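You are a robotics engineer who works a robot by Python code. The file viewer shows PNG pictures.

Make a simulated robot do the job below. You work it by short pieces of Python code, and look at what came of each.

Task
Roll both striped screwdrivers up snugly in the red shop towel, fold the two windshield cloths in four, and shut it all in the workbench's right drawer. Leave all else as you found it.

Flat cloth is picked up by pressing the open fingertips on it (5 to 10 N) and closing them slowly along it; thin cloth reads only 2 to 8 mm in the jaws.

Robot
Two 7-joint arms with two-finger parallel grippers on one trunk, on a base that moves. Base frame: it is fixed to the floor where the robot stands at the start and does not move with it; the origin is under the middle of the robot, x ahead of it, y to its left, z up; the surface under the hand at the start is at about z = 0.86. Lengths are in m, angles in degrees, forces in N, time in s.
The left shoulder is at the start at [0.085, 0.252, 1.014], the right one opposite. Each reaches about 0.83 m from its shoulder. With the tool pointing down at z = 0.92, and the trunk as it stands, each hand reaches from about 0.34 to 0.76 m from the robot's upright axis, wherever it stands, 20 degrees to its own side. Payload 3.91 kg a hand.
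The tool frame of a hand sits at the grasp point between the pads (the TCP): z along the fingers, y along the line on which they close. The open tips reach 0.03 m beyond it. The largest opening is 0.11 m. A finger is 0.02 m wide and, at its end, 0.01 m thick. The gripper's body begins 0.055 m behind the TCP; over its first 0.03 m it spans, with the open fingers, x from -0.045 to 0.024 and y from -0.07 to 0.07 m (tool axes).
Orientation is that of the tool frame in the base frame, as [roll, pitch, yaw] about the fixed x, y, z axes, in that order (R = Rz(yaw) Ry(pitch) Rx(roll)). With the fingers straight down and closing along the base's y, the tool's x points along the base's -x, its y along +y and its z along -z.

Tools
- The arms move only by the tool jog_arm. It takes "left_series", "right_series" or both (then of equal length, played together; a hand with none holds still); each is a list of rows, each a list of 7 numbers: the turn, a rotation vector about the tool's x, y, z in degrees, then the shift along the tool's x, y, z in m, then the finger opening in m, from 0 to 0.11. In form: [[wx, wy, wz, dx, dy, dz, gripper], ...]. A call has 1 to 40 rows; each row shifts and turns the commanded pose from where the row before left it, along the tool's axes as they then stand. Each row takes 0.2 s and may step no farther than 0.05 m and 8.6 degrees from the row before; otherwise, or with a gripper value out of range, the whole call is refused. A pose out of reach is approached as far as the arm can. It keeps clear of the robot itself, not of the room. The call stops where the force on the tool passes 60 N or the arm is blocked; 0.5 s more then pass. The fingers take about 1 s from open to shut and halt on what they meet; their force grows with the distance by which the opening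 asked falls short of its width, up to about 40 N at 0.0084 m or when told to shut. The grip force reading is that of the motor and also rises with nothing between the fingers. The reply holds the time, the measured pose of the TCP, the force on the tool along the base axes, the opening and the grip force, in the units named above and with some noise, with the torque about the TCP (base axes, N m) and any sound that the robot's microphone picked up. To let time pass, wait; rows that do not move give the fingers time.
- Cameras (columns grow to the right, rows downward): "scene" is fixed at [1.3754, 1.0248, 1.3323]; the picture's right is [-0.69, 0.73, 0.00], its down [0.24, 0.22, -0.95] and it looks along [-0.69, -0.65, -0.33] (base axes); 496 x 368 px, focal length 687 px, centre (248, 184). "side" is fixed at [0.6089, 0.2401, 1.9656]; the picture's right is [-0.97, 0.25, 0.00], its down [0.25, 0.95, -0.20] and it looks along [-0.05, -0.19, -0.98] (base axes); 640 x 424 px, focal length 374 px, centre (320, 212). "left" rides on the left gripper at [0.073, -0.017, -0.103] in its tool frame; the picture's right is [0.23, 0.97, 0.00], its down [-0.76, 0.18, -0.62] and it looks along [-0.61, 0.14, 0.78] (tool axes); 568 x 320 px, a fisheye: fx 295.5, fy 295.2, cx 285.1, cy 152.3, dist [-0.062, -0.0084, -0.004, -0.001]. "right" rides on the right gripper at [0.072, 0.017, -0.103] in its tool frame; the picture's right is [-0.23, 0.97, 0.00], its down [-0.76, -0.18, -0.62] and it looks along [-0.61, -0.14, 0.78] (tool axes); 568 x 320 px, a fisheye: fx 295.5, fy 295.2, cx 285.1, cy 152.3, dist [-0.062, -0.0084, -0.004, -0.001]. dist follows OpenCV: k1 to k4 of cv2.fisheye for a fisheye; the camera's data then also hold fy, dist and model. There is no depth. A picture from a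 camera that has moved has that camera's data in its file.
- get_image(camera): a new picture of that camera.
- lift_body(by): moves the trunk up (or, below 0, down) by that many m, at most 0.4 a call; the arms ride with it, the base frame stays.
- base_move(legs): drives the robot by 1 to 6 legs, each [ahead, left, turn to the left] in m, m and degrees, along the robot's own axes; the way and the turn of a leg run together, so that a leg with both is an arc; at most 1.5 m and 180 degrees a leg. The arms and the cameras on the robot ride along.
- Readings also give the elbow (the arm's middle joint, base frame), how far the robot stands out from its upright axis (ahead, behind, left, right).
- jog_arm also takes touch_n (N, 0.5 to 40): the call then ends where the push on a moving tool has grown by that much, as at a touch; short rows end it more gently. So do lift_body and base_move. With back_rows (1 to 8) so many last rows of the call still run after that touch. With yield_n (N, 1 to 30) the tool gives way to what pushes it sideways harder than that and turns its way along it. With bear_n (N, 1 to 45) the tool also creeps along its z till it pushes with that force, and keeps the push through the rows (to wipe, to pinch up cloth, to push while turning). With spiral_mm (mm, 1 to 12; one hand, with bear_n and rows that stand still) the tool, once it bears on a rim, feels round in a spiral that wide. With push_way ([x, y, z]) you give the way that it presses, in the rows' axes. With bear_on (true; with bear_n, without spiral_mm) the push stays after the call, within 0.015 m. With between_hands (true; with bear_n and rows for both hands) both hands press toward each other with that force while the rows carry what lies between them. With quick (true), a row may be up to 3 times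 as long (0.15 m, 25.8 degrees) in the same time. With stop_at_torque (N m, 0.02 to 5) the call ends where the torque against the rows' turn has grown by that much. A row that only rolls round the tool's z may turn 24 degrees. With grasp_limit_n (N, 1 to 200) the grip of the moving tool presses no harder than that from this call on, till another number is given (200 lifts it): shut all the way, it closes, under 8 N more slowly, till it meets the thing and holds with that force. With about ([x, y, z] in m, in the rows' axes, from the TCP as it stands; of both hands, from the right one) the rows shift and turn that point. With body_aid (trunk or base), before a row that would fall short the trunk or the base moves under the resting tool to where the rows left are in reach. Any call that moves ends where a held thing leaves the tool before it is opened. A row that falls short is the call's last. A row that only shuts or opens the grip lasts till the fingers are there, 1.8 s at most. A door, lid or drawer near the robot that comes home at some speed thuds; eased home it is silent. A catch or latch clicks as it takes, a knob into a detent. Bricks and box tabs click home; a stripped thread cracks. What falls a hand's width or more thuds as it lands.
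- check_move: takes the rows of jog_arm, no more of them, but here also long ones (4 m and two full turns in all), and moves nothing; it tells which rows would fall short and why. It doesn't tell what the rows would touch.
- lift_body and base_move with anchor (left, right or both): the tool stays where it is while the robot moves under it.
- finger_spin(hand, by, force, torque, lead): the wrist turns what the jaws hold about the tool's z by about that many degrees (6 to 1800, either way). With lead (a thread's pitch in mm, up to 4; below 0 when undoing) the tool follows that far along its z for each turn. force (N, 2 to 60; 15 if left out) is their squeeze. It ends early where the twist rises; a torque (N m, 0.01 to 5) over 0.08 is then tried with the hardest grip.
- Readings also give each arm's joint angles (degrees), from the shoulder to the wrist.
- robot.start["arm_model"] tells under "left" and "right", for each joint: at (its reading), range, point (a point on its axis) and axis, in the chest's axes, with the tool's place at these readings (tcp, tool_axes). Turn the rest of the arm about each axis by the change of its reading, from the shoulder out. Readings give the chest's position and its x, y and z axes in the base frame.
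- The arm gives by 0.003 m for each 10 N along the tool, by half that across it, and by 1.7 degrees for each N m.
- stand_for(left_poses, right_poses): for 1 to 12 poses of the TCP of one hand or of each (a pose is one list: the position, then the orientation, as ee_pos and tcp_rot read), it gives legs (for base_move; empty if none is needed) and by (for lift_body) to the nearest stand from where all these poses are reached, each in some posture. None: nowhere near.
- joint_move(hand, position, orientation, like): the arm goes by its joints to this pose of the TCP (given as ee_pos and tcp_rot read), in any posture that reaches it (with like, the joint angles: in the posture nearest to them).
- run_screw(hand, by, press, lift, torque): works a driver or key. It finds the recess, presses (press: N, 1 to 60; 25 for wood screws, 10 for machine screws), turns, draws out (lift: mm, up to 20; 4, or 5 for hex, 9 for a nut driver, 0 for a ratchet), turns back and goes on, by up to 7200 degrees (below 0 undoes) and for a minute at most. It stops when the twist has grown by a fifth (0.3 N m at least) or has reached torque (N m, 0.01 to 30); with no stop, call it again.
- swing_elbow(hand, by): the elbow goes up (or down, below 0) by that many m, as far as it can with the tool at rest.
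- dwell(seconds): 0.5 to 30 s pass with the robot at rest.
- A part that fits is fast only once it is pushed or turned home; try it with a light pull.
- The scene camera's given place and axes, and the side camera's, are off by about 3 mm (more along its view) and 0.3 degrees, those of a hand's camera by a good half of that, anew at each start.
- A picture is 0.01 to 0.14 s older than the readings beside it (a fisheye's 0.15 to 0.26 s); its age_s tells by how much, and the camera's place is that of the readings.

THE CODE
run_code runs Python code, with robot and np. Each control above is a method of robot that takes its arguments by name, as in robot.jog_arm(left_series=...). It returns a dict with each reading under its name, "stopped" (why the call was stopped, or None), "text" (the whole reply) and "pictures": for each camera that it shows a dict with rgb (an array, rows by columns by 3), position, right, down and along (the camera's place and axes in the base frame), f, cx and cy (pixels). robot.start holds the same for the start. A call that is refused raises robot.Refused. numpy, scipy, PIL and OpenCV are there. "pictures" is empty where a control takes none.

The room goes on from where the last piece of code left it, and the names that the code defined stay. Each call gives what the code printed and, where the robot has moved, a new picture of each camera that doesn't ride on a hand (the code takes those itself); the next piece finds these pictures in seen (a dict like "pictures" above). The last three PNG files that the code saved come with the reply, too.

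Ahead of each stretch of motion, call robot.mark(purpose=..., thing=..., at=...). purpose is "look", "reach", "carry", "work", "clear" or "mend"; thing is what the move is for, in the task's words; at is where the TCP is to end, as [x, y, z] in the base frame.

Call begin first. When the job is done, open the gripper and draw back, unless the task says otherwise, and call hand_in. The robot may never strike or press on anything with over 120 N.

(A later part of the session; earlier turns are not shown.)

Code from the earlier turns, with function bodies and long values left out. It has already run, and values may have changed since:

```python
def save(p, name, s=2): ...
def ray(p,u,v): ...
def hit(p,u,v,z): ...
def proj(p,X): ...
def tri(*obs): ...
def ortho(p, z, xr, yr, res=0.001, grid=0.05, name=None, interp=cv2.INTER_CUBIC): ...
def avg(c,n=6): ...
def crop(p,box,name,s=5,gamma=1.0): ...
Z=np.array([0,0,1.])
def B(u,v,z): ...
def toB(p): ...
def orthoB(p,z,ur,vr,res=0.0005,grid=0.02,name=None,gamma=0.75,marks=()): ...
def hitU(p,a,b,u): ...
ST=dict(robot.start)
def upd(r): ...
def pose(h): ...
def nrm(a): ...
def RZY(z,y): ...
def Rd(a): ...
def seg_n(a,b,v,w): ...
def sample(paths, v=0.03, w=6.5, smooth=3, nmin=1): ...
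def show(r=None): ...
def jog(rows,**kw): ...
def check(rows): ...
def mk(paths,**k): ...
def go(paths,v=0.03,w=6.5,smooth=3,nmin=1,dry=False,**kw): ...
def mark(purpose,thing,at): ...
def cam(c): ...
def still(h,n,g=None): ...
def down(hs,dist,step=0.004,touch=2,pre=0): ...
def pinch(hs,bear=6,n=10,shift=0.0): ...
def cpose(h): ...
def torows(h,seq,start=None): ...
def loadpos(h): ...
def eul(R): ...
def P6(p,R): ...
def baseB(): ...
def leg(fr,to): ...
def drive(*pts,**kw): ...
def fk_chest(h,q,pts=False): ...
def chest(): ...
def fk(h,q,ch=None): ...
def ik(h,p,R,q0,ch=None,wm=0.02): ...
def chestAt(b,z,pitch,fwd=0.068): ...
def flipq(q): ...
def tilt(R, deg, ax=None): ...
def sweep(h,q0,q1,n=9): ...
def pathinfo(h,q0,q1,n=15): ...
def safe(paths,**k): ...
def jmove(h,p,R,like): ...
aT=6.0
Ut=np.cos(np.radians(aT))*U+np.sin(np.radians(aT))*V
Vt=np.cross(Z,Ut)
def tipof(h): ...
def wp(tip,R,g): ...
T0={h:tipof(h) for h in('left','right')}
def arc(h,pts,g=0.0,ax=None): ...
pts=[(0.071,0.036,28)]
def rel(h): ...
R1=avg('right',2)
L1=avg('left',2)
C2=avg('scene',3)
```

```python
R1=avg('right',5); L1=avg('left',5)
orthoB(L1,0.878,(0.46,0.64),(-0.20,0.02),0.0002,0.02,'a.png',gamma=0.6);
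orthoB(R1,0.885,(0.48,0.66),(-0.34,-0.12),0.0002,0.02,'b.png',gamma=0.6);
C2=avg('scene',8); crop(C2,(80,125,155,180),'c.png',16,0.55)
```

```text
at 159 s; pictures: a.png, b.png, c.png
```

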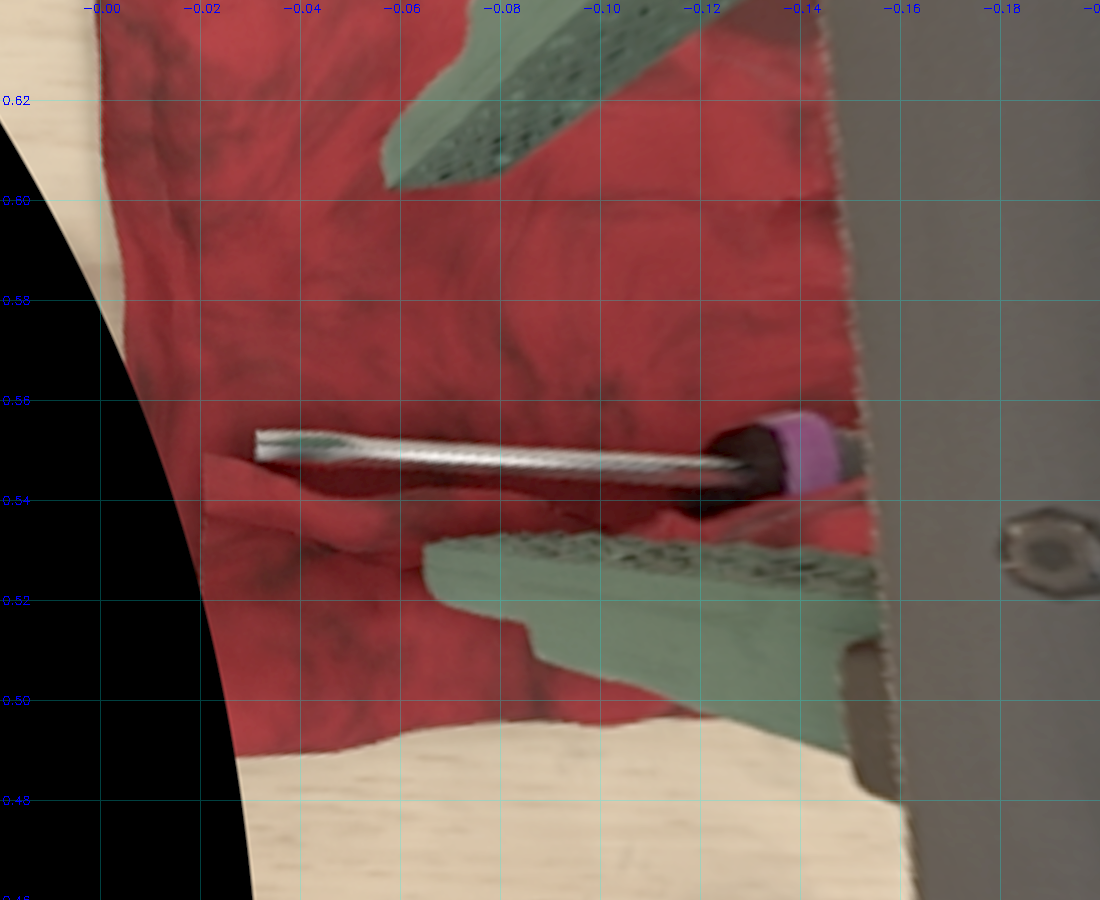

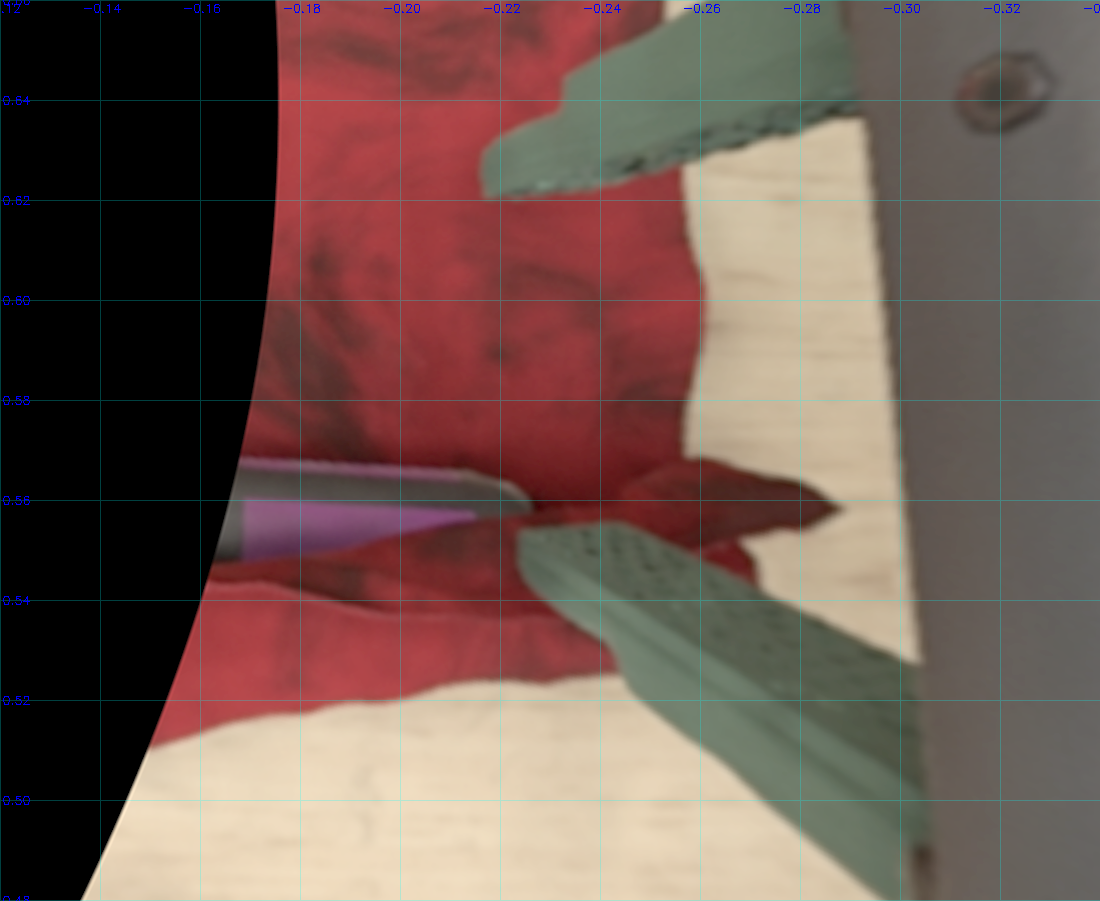

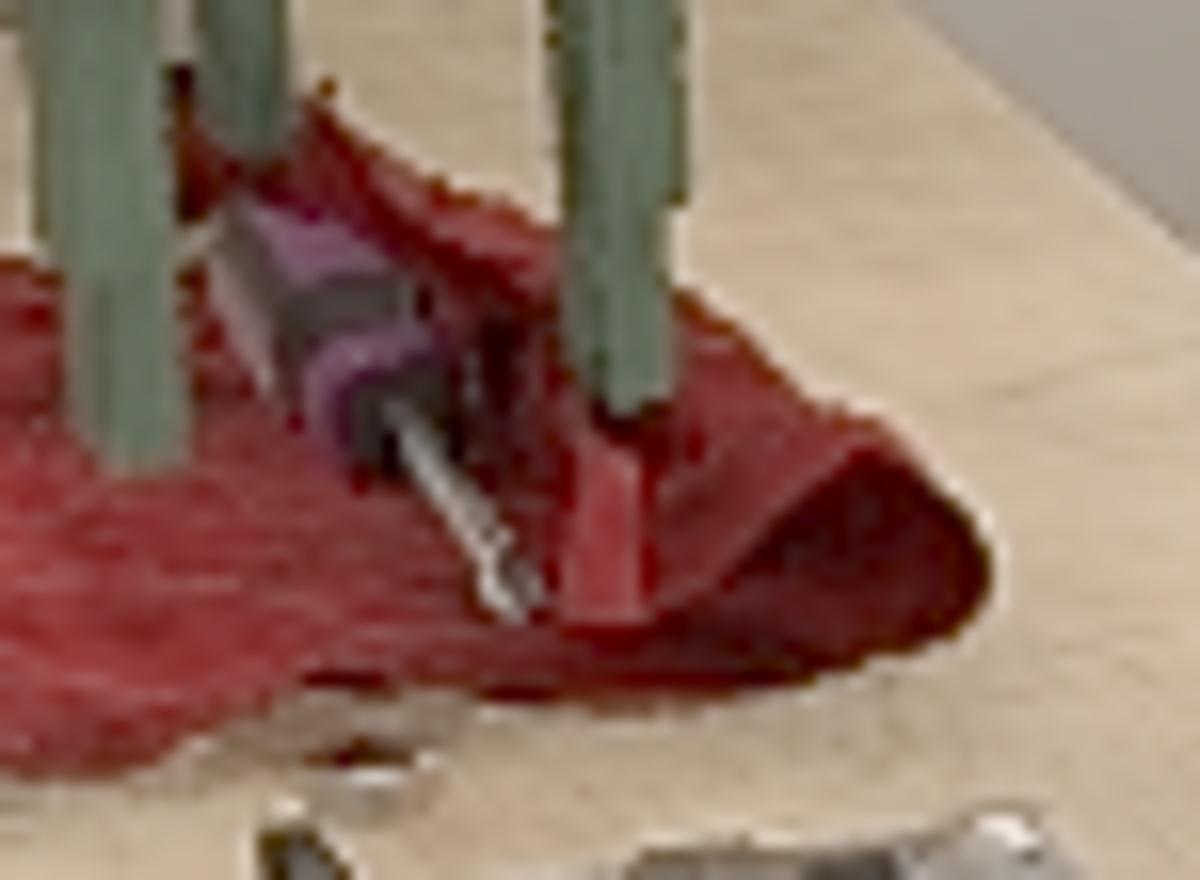

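```python
fL=B(0.700,-0.052,0); fR=B(0.712,-0.222,0)
pL=fL-0.023*Ut; pR=fR-0.023*Ut
mark('reach','red shop towel (far edge)',pL+0.891*Z)
a,b_=pose('left')[0],pose('right')[0]
r=safe({'left':[(a+0.02*Ut+0.002*Z,Rd(aT),0.058),(pL-0.03*Ut+0.935*Z,Rd(aT),0.04),(pL+0.925*Z,Rd(aT),0.034)],
        'right':[(b_+0.02*Ut+0.002*Z,Rd(aT),0.058),(pR-0.03*Ut+0.935*Z,Rd(aT),0.04),(pR+0.925*Z,Rd(aT),0.034)]},v=[0.01,0.025,0.02])
R1=avg('right',3); L1=avg('left',3)
orthoB(L1,0.864,(0.46,0.76),(-0.22,0.04),0.0003,0.02,'a.png',marks=[toB(pL)],gamma=0.6);
orthoB(R1,0.867,(0.46,0.76),(-0.36,-0.10),0.0003,0.02,'b.png',marks=[toB(pR)],gamma=0.6);
C2=avg('scene',4); crop(C2,(0,100,190,190),'c.png',8,0.7)
```

```text
left B [ 0.6779 -0.0542  0.9245] z [ 0. -0. -1.] y [0.99 0.11 0.  ] F [0.3 0.  0.6] op 0.0347 gf 0.1 q [137.1, 9.8, -94.0, 58.7, 101.2, -94.5, -38.9]
right B [ 0.689  -0.2236  0.9245] z [-0.  0. -1.] y [ 0.99  0.11 -0.  ] F [-0.1 -0.2  0.1] op 0.034 gf 0.0 q [139.1, 15.1, -97.5, 63.2, -75.9, 92.7, -44.4]
t 161.3 base B [ 0.0536 -0.1694] head 4.2 chest [ 0.1187 -0.1628  1.0269] stopped None
at 161 s; pictures: scene, side, a.png, b.png, c.png
```

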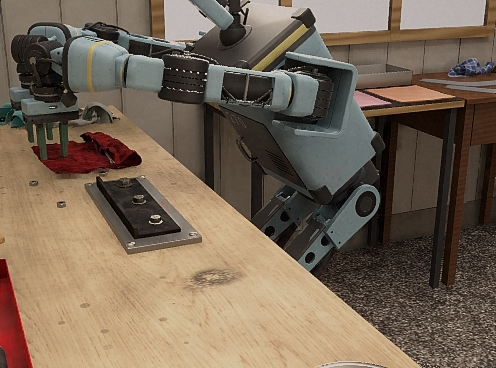

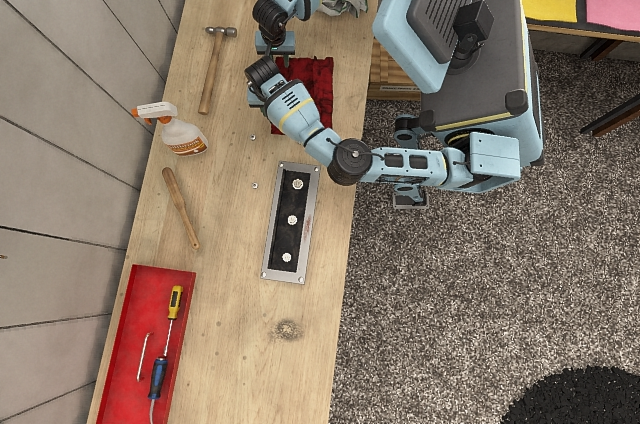

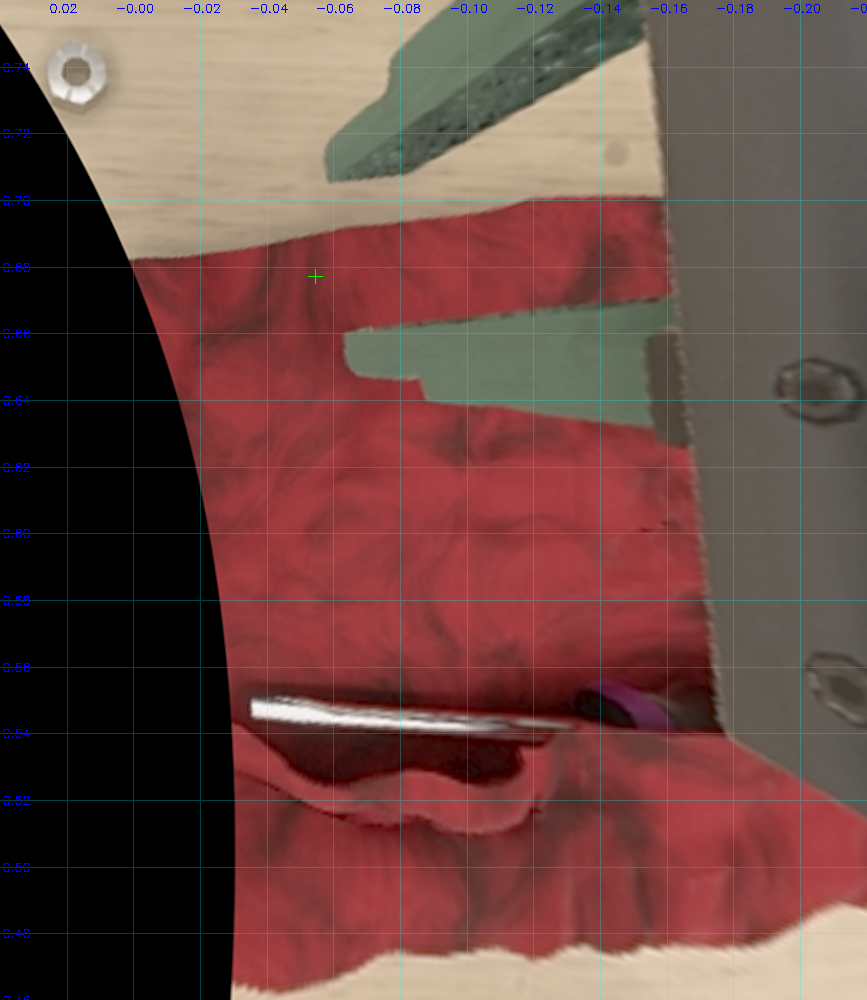

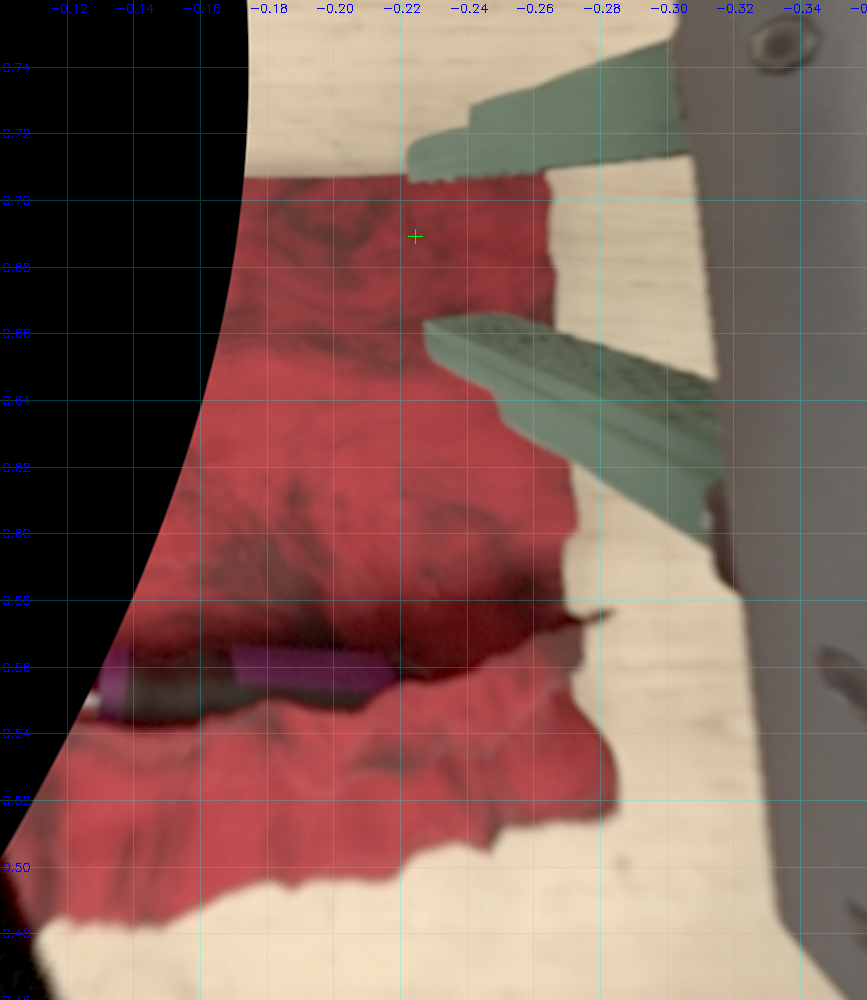

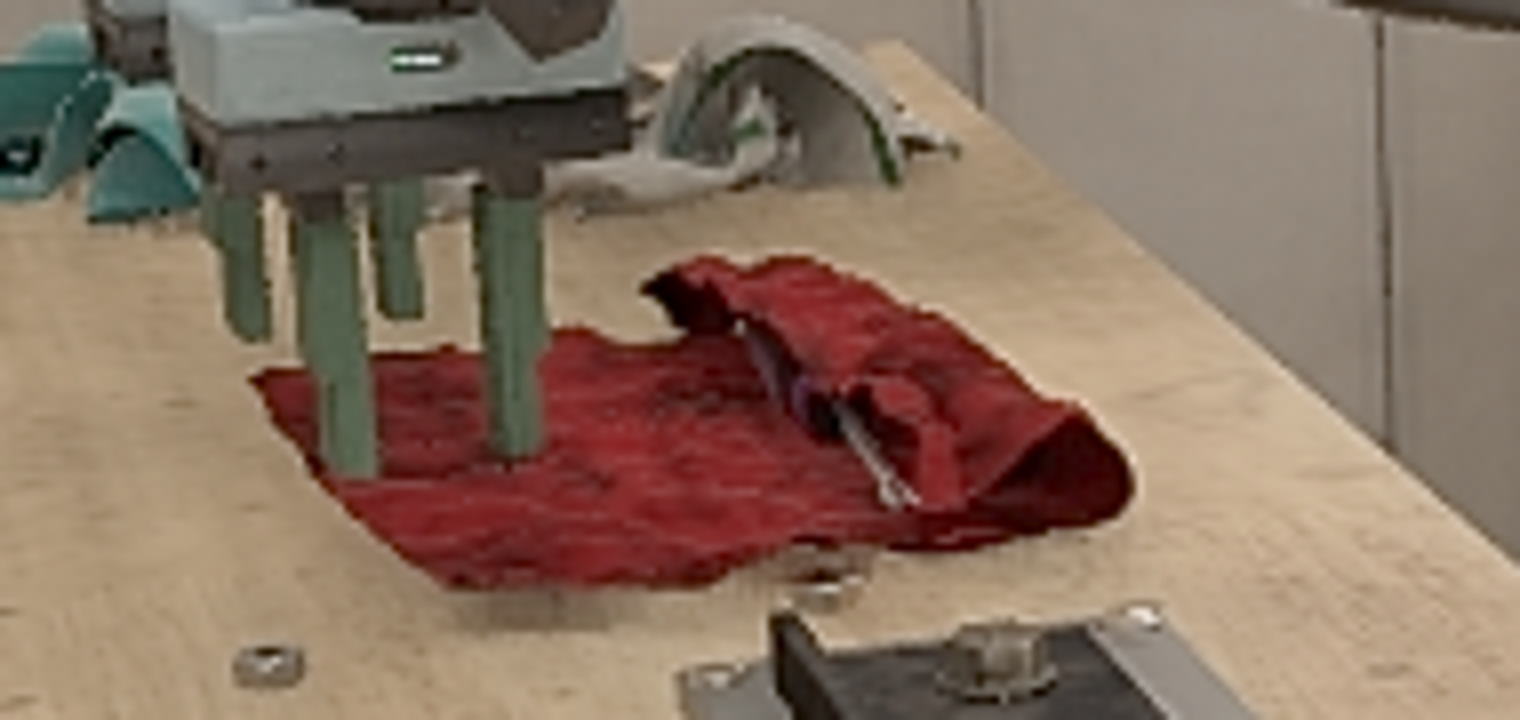

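```python
fL=B(0.690,-0.053,0); fR=B(0.708,-0.222,0)
pL=fL-0.0235*Ut; pR=fR-0.0235*Ut
r=safe({'left':[(pL+0.91*Z,Rd(aT),0.034),(pL+0.894*Z,Rd(aT),0.034)],'right':[(pR+0.91*Z,Rd(aT),0.034),(pR+0.897*Z,Rd(aT),0.034)]},v=0.013)
r=jog({'left':still('left',5),'right':still('right',5)},bear_n=8); show(r); print(loadpos('left'),loadpos('right'))
R1=avg('right',2); L1=avg('left',2); crop(L1,(0,0,568,260),'a.png',2.3,0.7); crop(R1,(0,0,568,260),'b.png',2.3,0.7)
```

```text
left B [ 0.6664 -0.0555  0.8944] z [-0.  0. -1.] y [ 0.99  0.1  -0.  ] F [0.1 0.  0.4] op 0.0347 gf 0.0 q [134.6, 11.8, -94.4, 64.4, 99.6, -92.3, -36.1]
right B [ 0.6842 -0.2251  0.8973] z [-0.  0. -1.] y [ 0.99  0.11 -0.  ] F [0.1 0.1 0.2] op 0.034 gf 0.1 q [137.0, 16.5, -98.3, 66.7, -77.4, 90.1, -42.5]
t 162.8 base B [ 0.0536 -0.1694] head 4.2 chest [ 0.1185 -0.1628  1.0269] stopped None
left B [ 0.6662 -0.0558  0.8911] z [-0.  0. -1.] y [ 0.99  0.1  -0.  ] F [-0.1  0.8  7.3] op 0.0317 gf 0.5 q [134.1, 11.8, -94.3, 64.4, 99.1, -91.9, -35.8]
right B [ 0.684  -0.2253  0.8945] z [ 0.    0.01 -1.  ] y [0.99 0.11 0.  ] F [-1.3 -0.5  7. ] op 0.034 gf 0.0 q [136.6, 16.6, -98.3, 66.9, -77.7, 89.6, -42.5]
t 164.5 base B [ 0.0536 -0.1694] head 4.2 chest [ 0.1175 -0.1629  1.0272] stopped None
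{'F': array([ 0.85, -0.03, -7.3 ]), 'y': np.float64(0.0029), 'x': np.float64(0.0016)} {'F': array([-0.35, -1.32, -7.01]), 'y': np.float64(0.0153), 'x': np.float64(0.0042)}
at 165 s; pictures: scene, side, a.png, b.png
```

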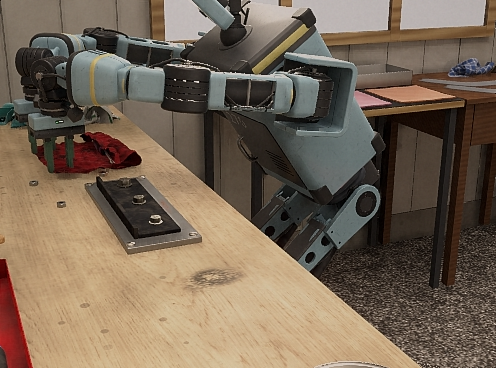

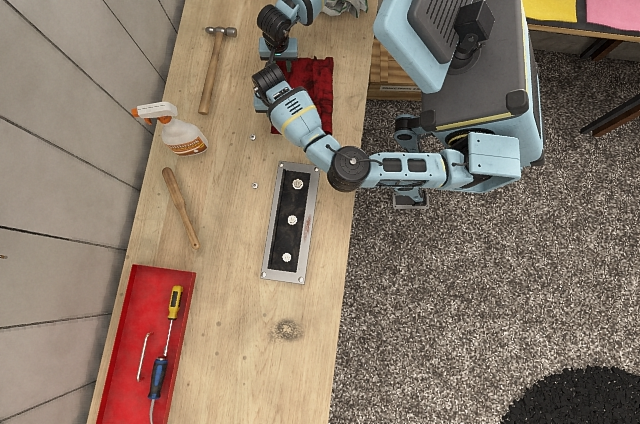

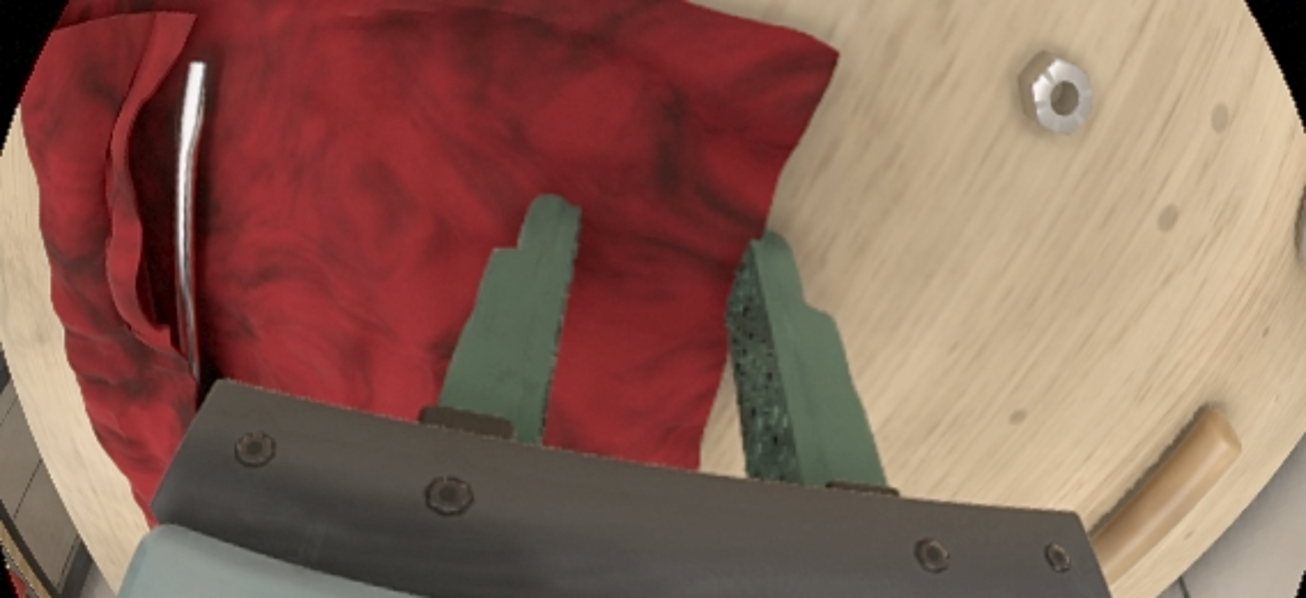

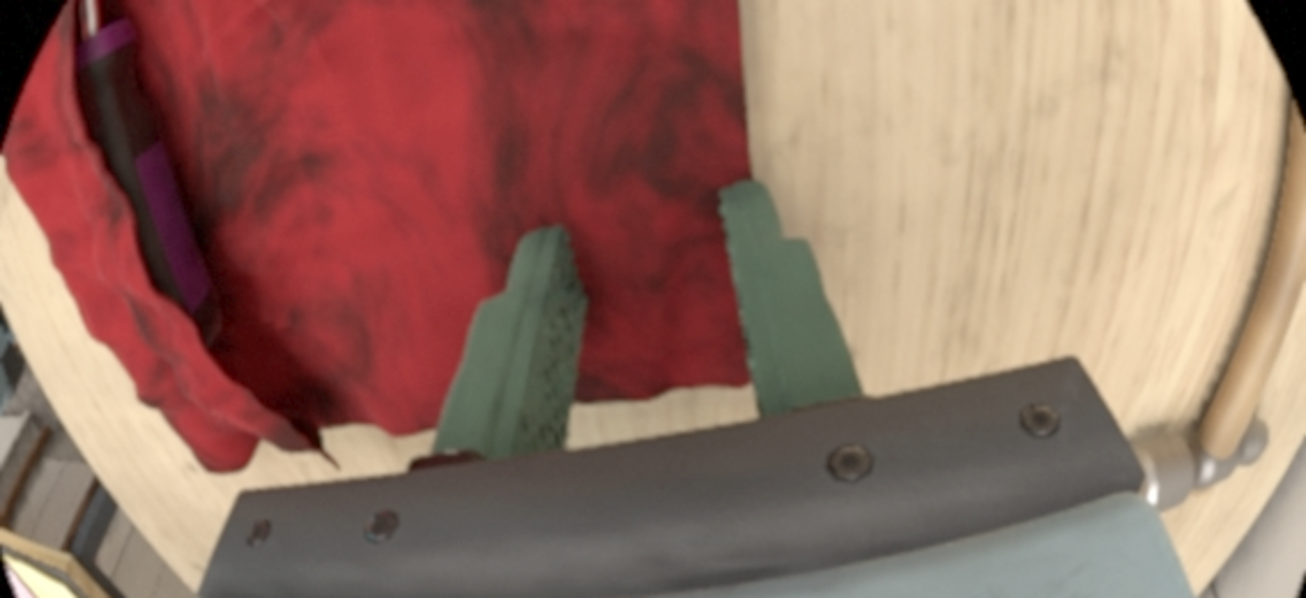

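```python
mark('work','red shop towel (pinch far edge)',pose('left')[0]-0.015*Ut)
r=pinch(['left','right'],8,9,shift=-0.015)
R1=avg('right',2); L1=avg('left',2); crop(L1,(0,0,568,260),'a.png',2.3,0.7); crop(R1,(0,0,568,260),'b.png',2.3,0.7)
T0={h:tipof(h) for h in('left','right')}
ptsA=[(-0.002,0.008,0),(-0.022,0.055,0),(-0.06,0.088,-3),(-0.11,0.104,-6),(-0.150,0.098,-8),(-0.170,0.084,-9)]
ptsB=[(-0.186,0.055,-10),(-0.190,0.025,-10)]
go({h:arc(h,ptsA+ptsB) for h in T0},v=0.014,w=3,dry=True)
```

```text
left B [ 0.6513 -0.0573  0.8911] z [ 0.01 -0.   -1.  ] y [0.99 0.1  0.01] F [ 2.  -0.4  8.7] op 0.0063 gf 24.5 q [134.2, 14.2, -93.8, 70.5, 98.7, -91.3, -32.1]
right B [ 0.669  -0.226   0.8943] z [ 0.01  0.01 -1.  ] y [0.99 0.1  0.01] F [1.6 0.9 6.9] op 0.0066 gf 24.1 q [137.1, 19.0, -98.2, 72.9, -78.1, 88.8, -38.7]
t 167.2 base B [ 0.0536 -0.1694] head 4.2 chest [ 0.1179 -0.1628  1.0271] stopped None
24 rows; every row is in reach
at 167 s; pictures: scene, side, a.png, b.png
```

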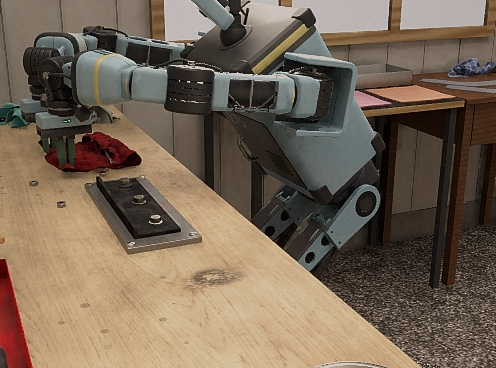

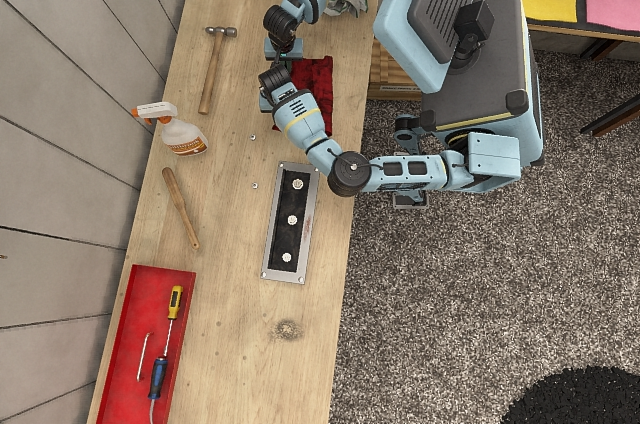

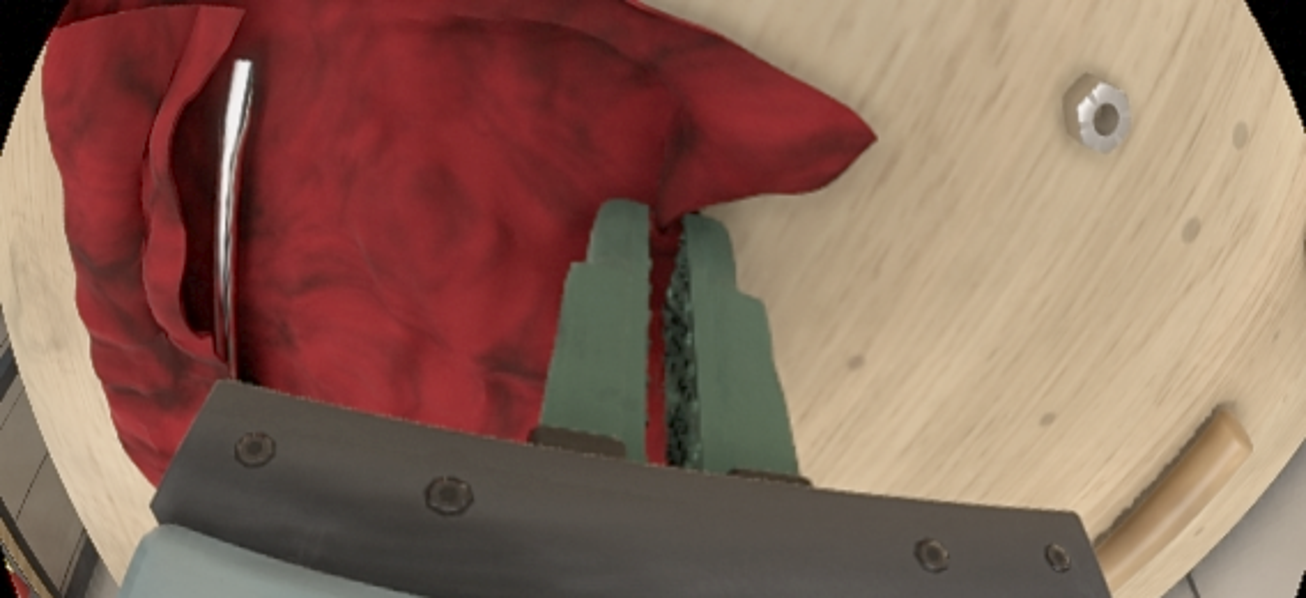

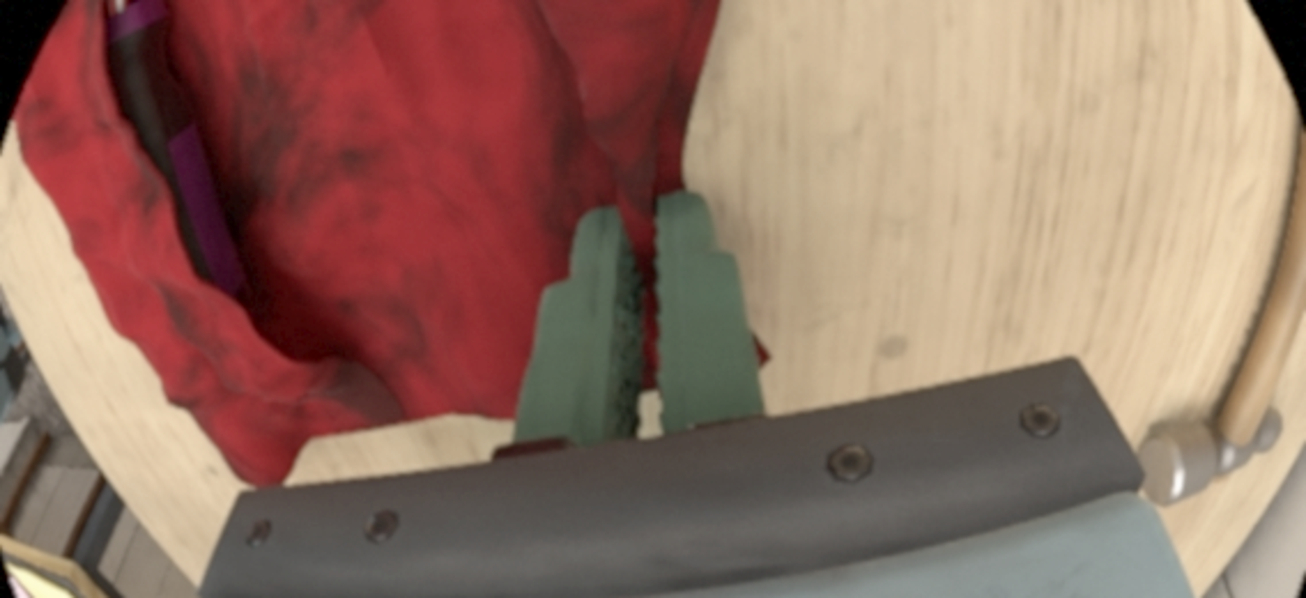

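```python
mark('work','red shop towel (wind round the screwdrivers)',arc('left',ptsB)[-1][0])
r=safe({h:arc(h,ptsA) for h in T0},v=0.014,w=3)
R1=avg('right',2); L1=avg('left',2); crop(L1,(0,0,568,260),'a.png',2.3,0.7); crop(R1,(0,0,568,260),'b.png',2.3,0.7)
C2=avg('scene',5); crop(C2,(40,90,180,190),'c.png',10,0.6)
```

```text
left B [ 0.4794 -0.0752  0.9747] z [ 0.14  0.02 -0.99] y [0.98 0.1  0.14] F [ 0.3 -0.1  0.4] op 0.0063 gf 24.0 q [146.1, 25.0, -86.5, 113.0, 104.6, -93.9, 0.6]
right B [ 0.497  -0.2443  0.9774] z [ 0.15  0.01 -0.99] y [0.98 0.1  0.15] F [0.  0.2 0.2] op 0.0066 gf 23.5 q [150.9, 33.5, -91.7, 116.8, -73.3, 90.5, -8.6]
t 171.4 base B [ 0.0536 -0.1694] head 4.2 chest [ 0.1183 -0.1627  1.0275] stopped None
at 171 s; pictures: scene, side, a.png, b.png, c.png
```

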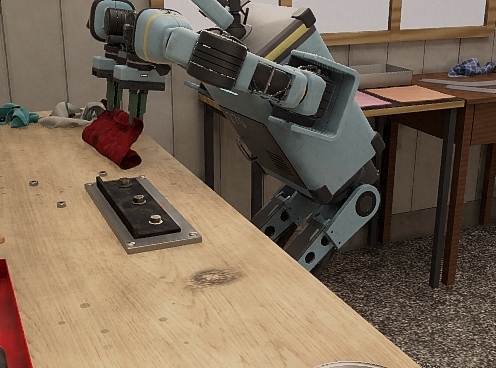

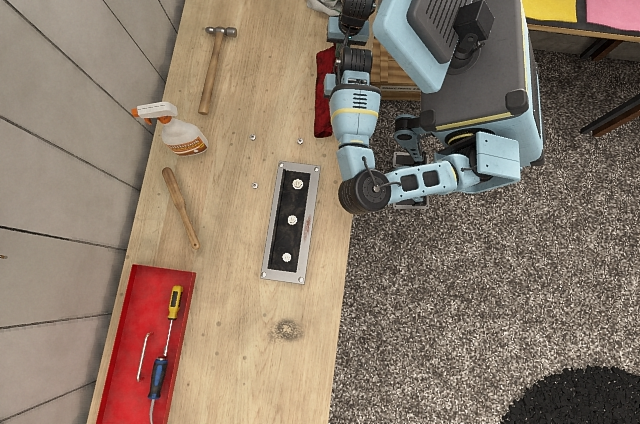

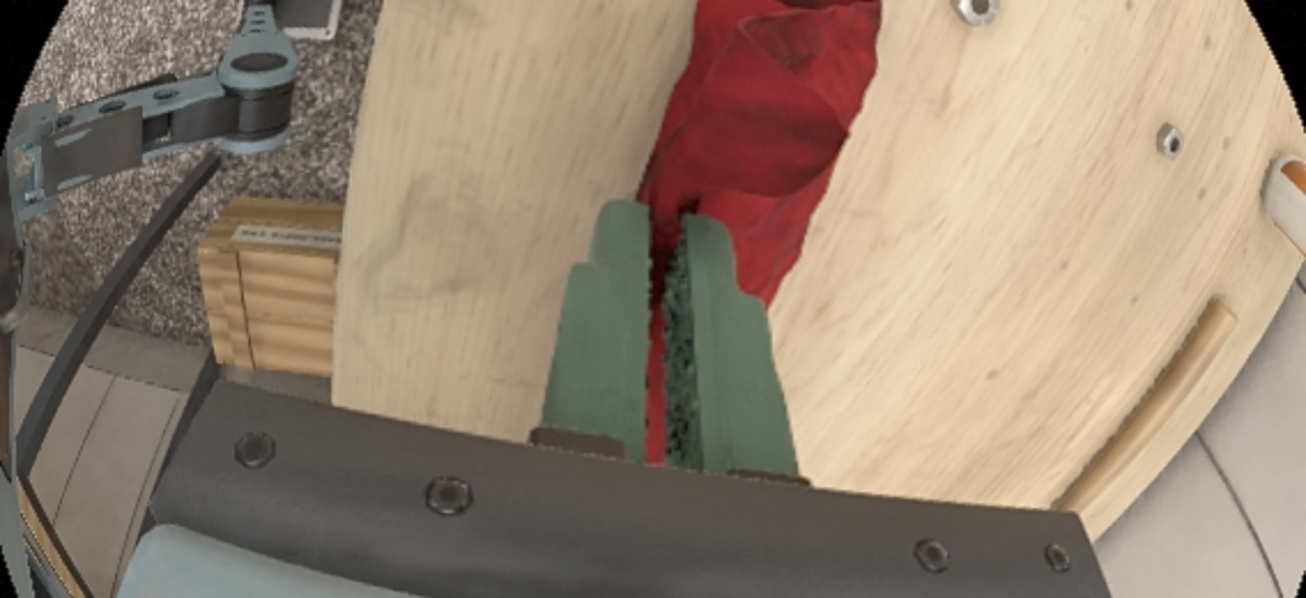

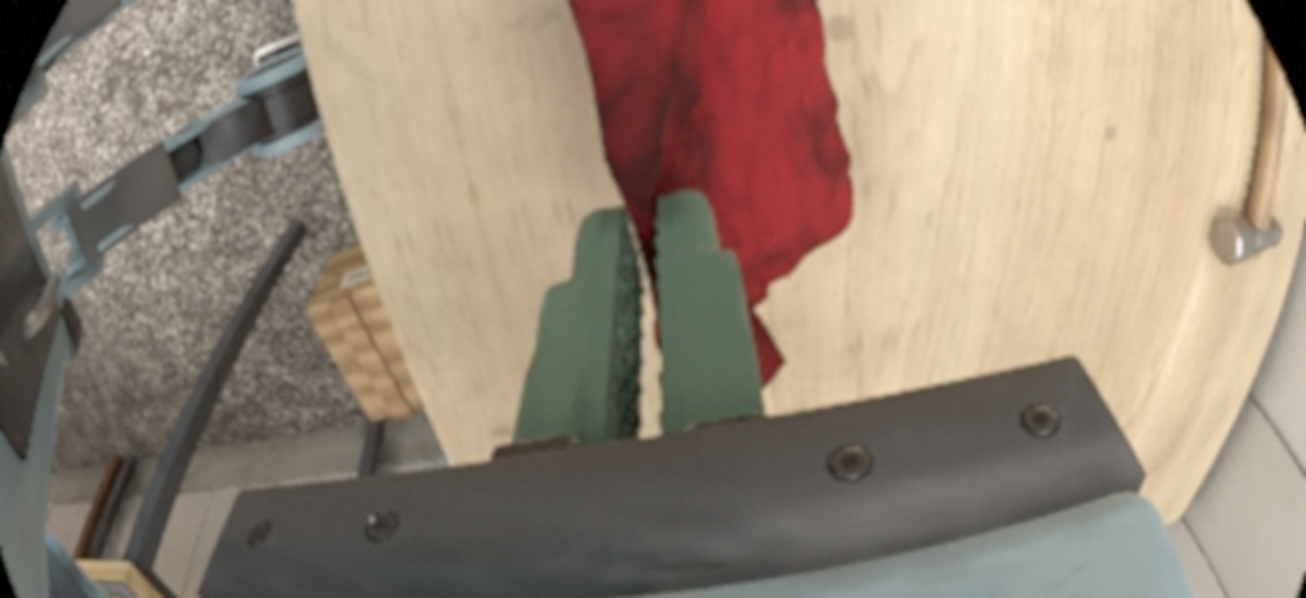

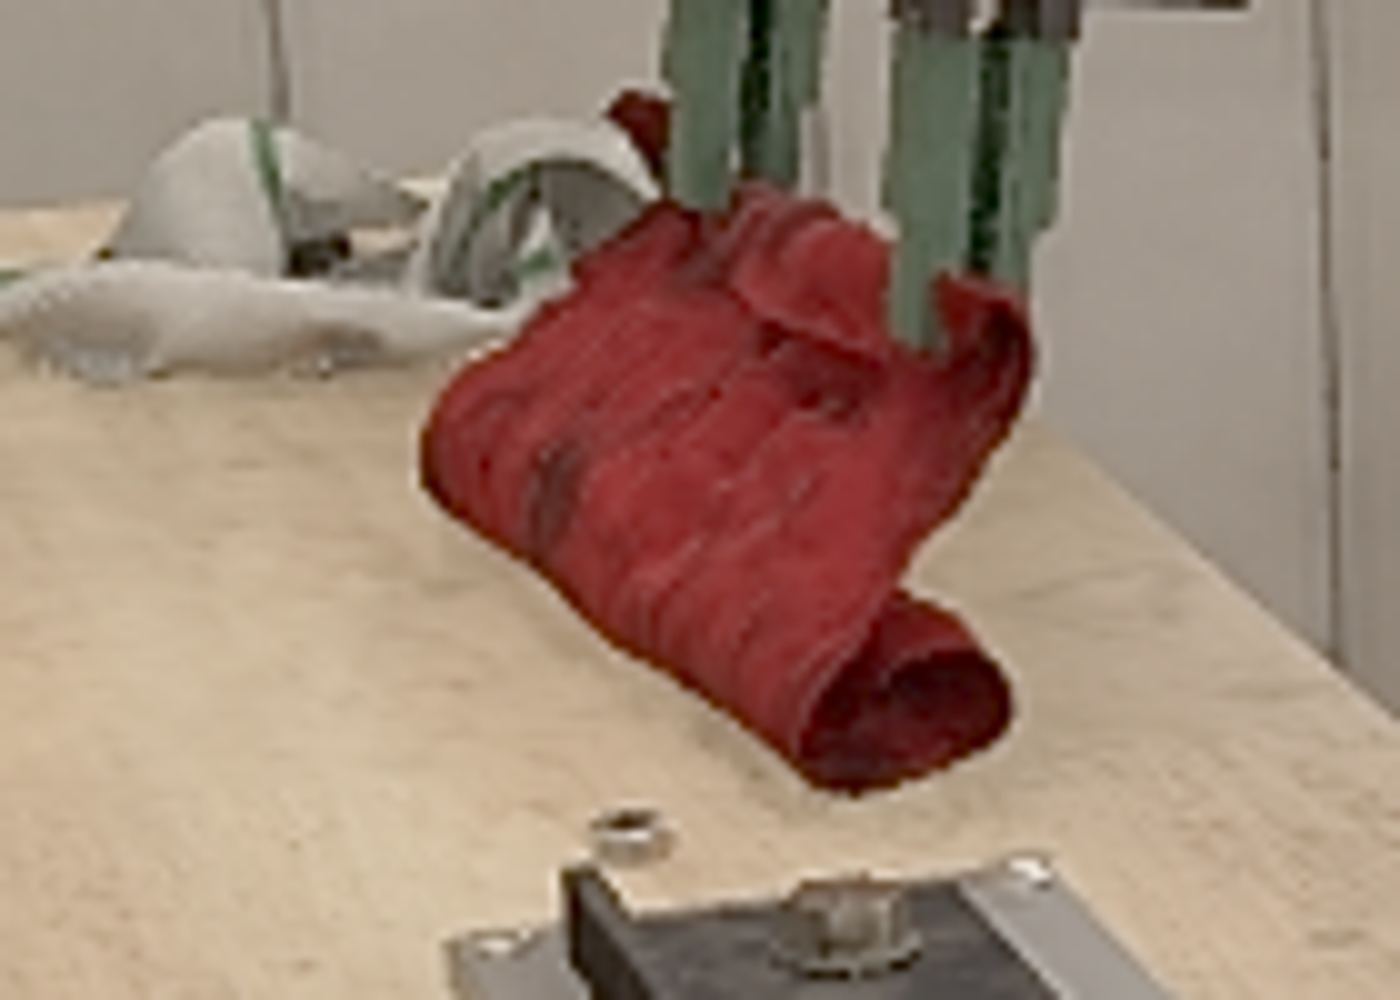

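```python
ptsB=[(-0.186,0.056,-10),(-0.190,0.027,-10),(-0.183,0.011,-10)]
r=safe({h:arc(h,ptsB) for h in T0},v=0.011,w=3)
C2=avg('scene',5); crop(C2,(60,100,200,190),'b.png',10,0.6)
def rel2(h):
    out=[]
    for a,z,t,g in[(-0.183,0.011,-7,0.014),(-0.183,0.008,-2,0.036),(-0.185,0.005,0,0.055)]:
        R=tilt(Rd(aT),t,Vt); y=R.apply([0,1,0])
        front=T0[h]+a*Ut+z*Z
        out.append(wp(front-y*g/2,R,g))
    return out
r=safe({h:rel2(h) for h in T0},v=0.008,w=4,smooth=2)
R1=avg('right',2); L1=avg('left',2); crop(L1,(0,0,568,260),'a.png',2.3,0.7); crop(R1,(0,0,568,260),'b.png',2.3,0.7)
C2=avg('scene',5); crop(C2,(60,100,200,190),'c.png',10,0.6)
```

```text
left B [ 0.4646 -0.077   0.9019] z [ 0.18  0.02 -0.98] y [0.98 0.1  0.18] F [0.1 0.  0.4] op 0.0063 gf 24.7 q [140.8, 25.4, -92.7, 121.8, 94.2, -87.4, 7.9]
right B [ 0.4824 -0.2459  0.9045] z [ 0.17  0.01 -0.98] y [0.98 0.1  0.18] F [0.1 0.1 0.2] op 0.0066 gf 23.5 q [145.1, 34.5, -97.1, 125.7, -84.0, 83.9, -1.4]
t 173.8 base B [ 0.0536 -0.1694] head 4.2 chest [ 0.1185 -0.1628  1.0288] stopped None
left B [ 0.4403 -0.0793  0.8962] z [-0.  0. -1.] y [ 0.99  0.1  -0.  ] F [ 0.3 -0.1  0.7] op 0.0551 gf 0.1 q [139.2, 25.4, -91.9, 120.0, 103.6, -87.4, 5.8]
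right B [ 0.4572 -0.2481  0.8998] z [-0.  0. -1.] y [ 0.99  0.11 -0.  ] F [0.  0.  0.2] op 0.0545 gf 0.1 q [142.9, 34.6, -95.5, 124.2, -74.8, 85.6, -3.8]
t 175.4 base B [ 0.0536 -0.1694] head 4.2 chest [ 0.1184 -0.1627  1.0284] stopped None
at 175 s; pictures: scene, side, a.png, b.png, c.png
```

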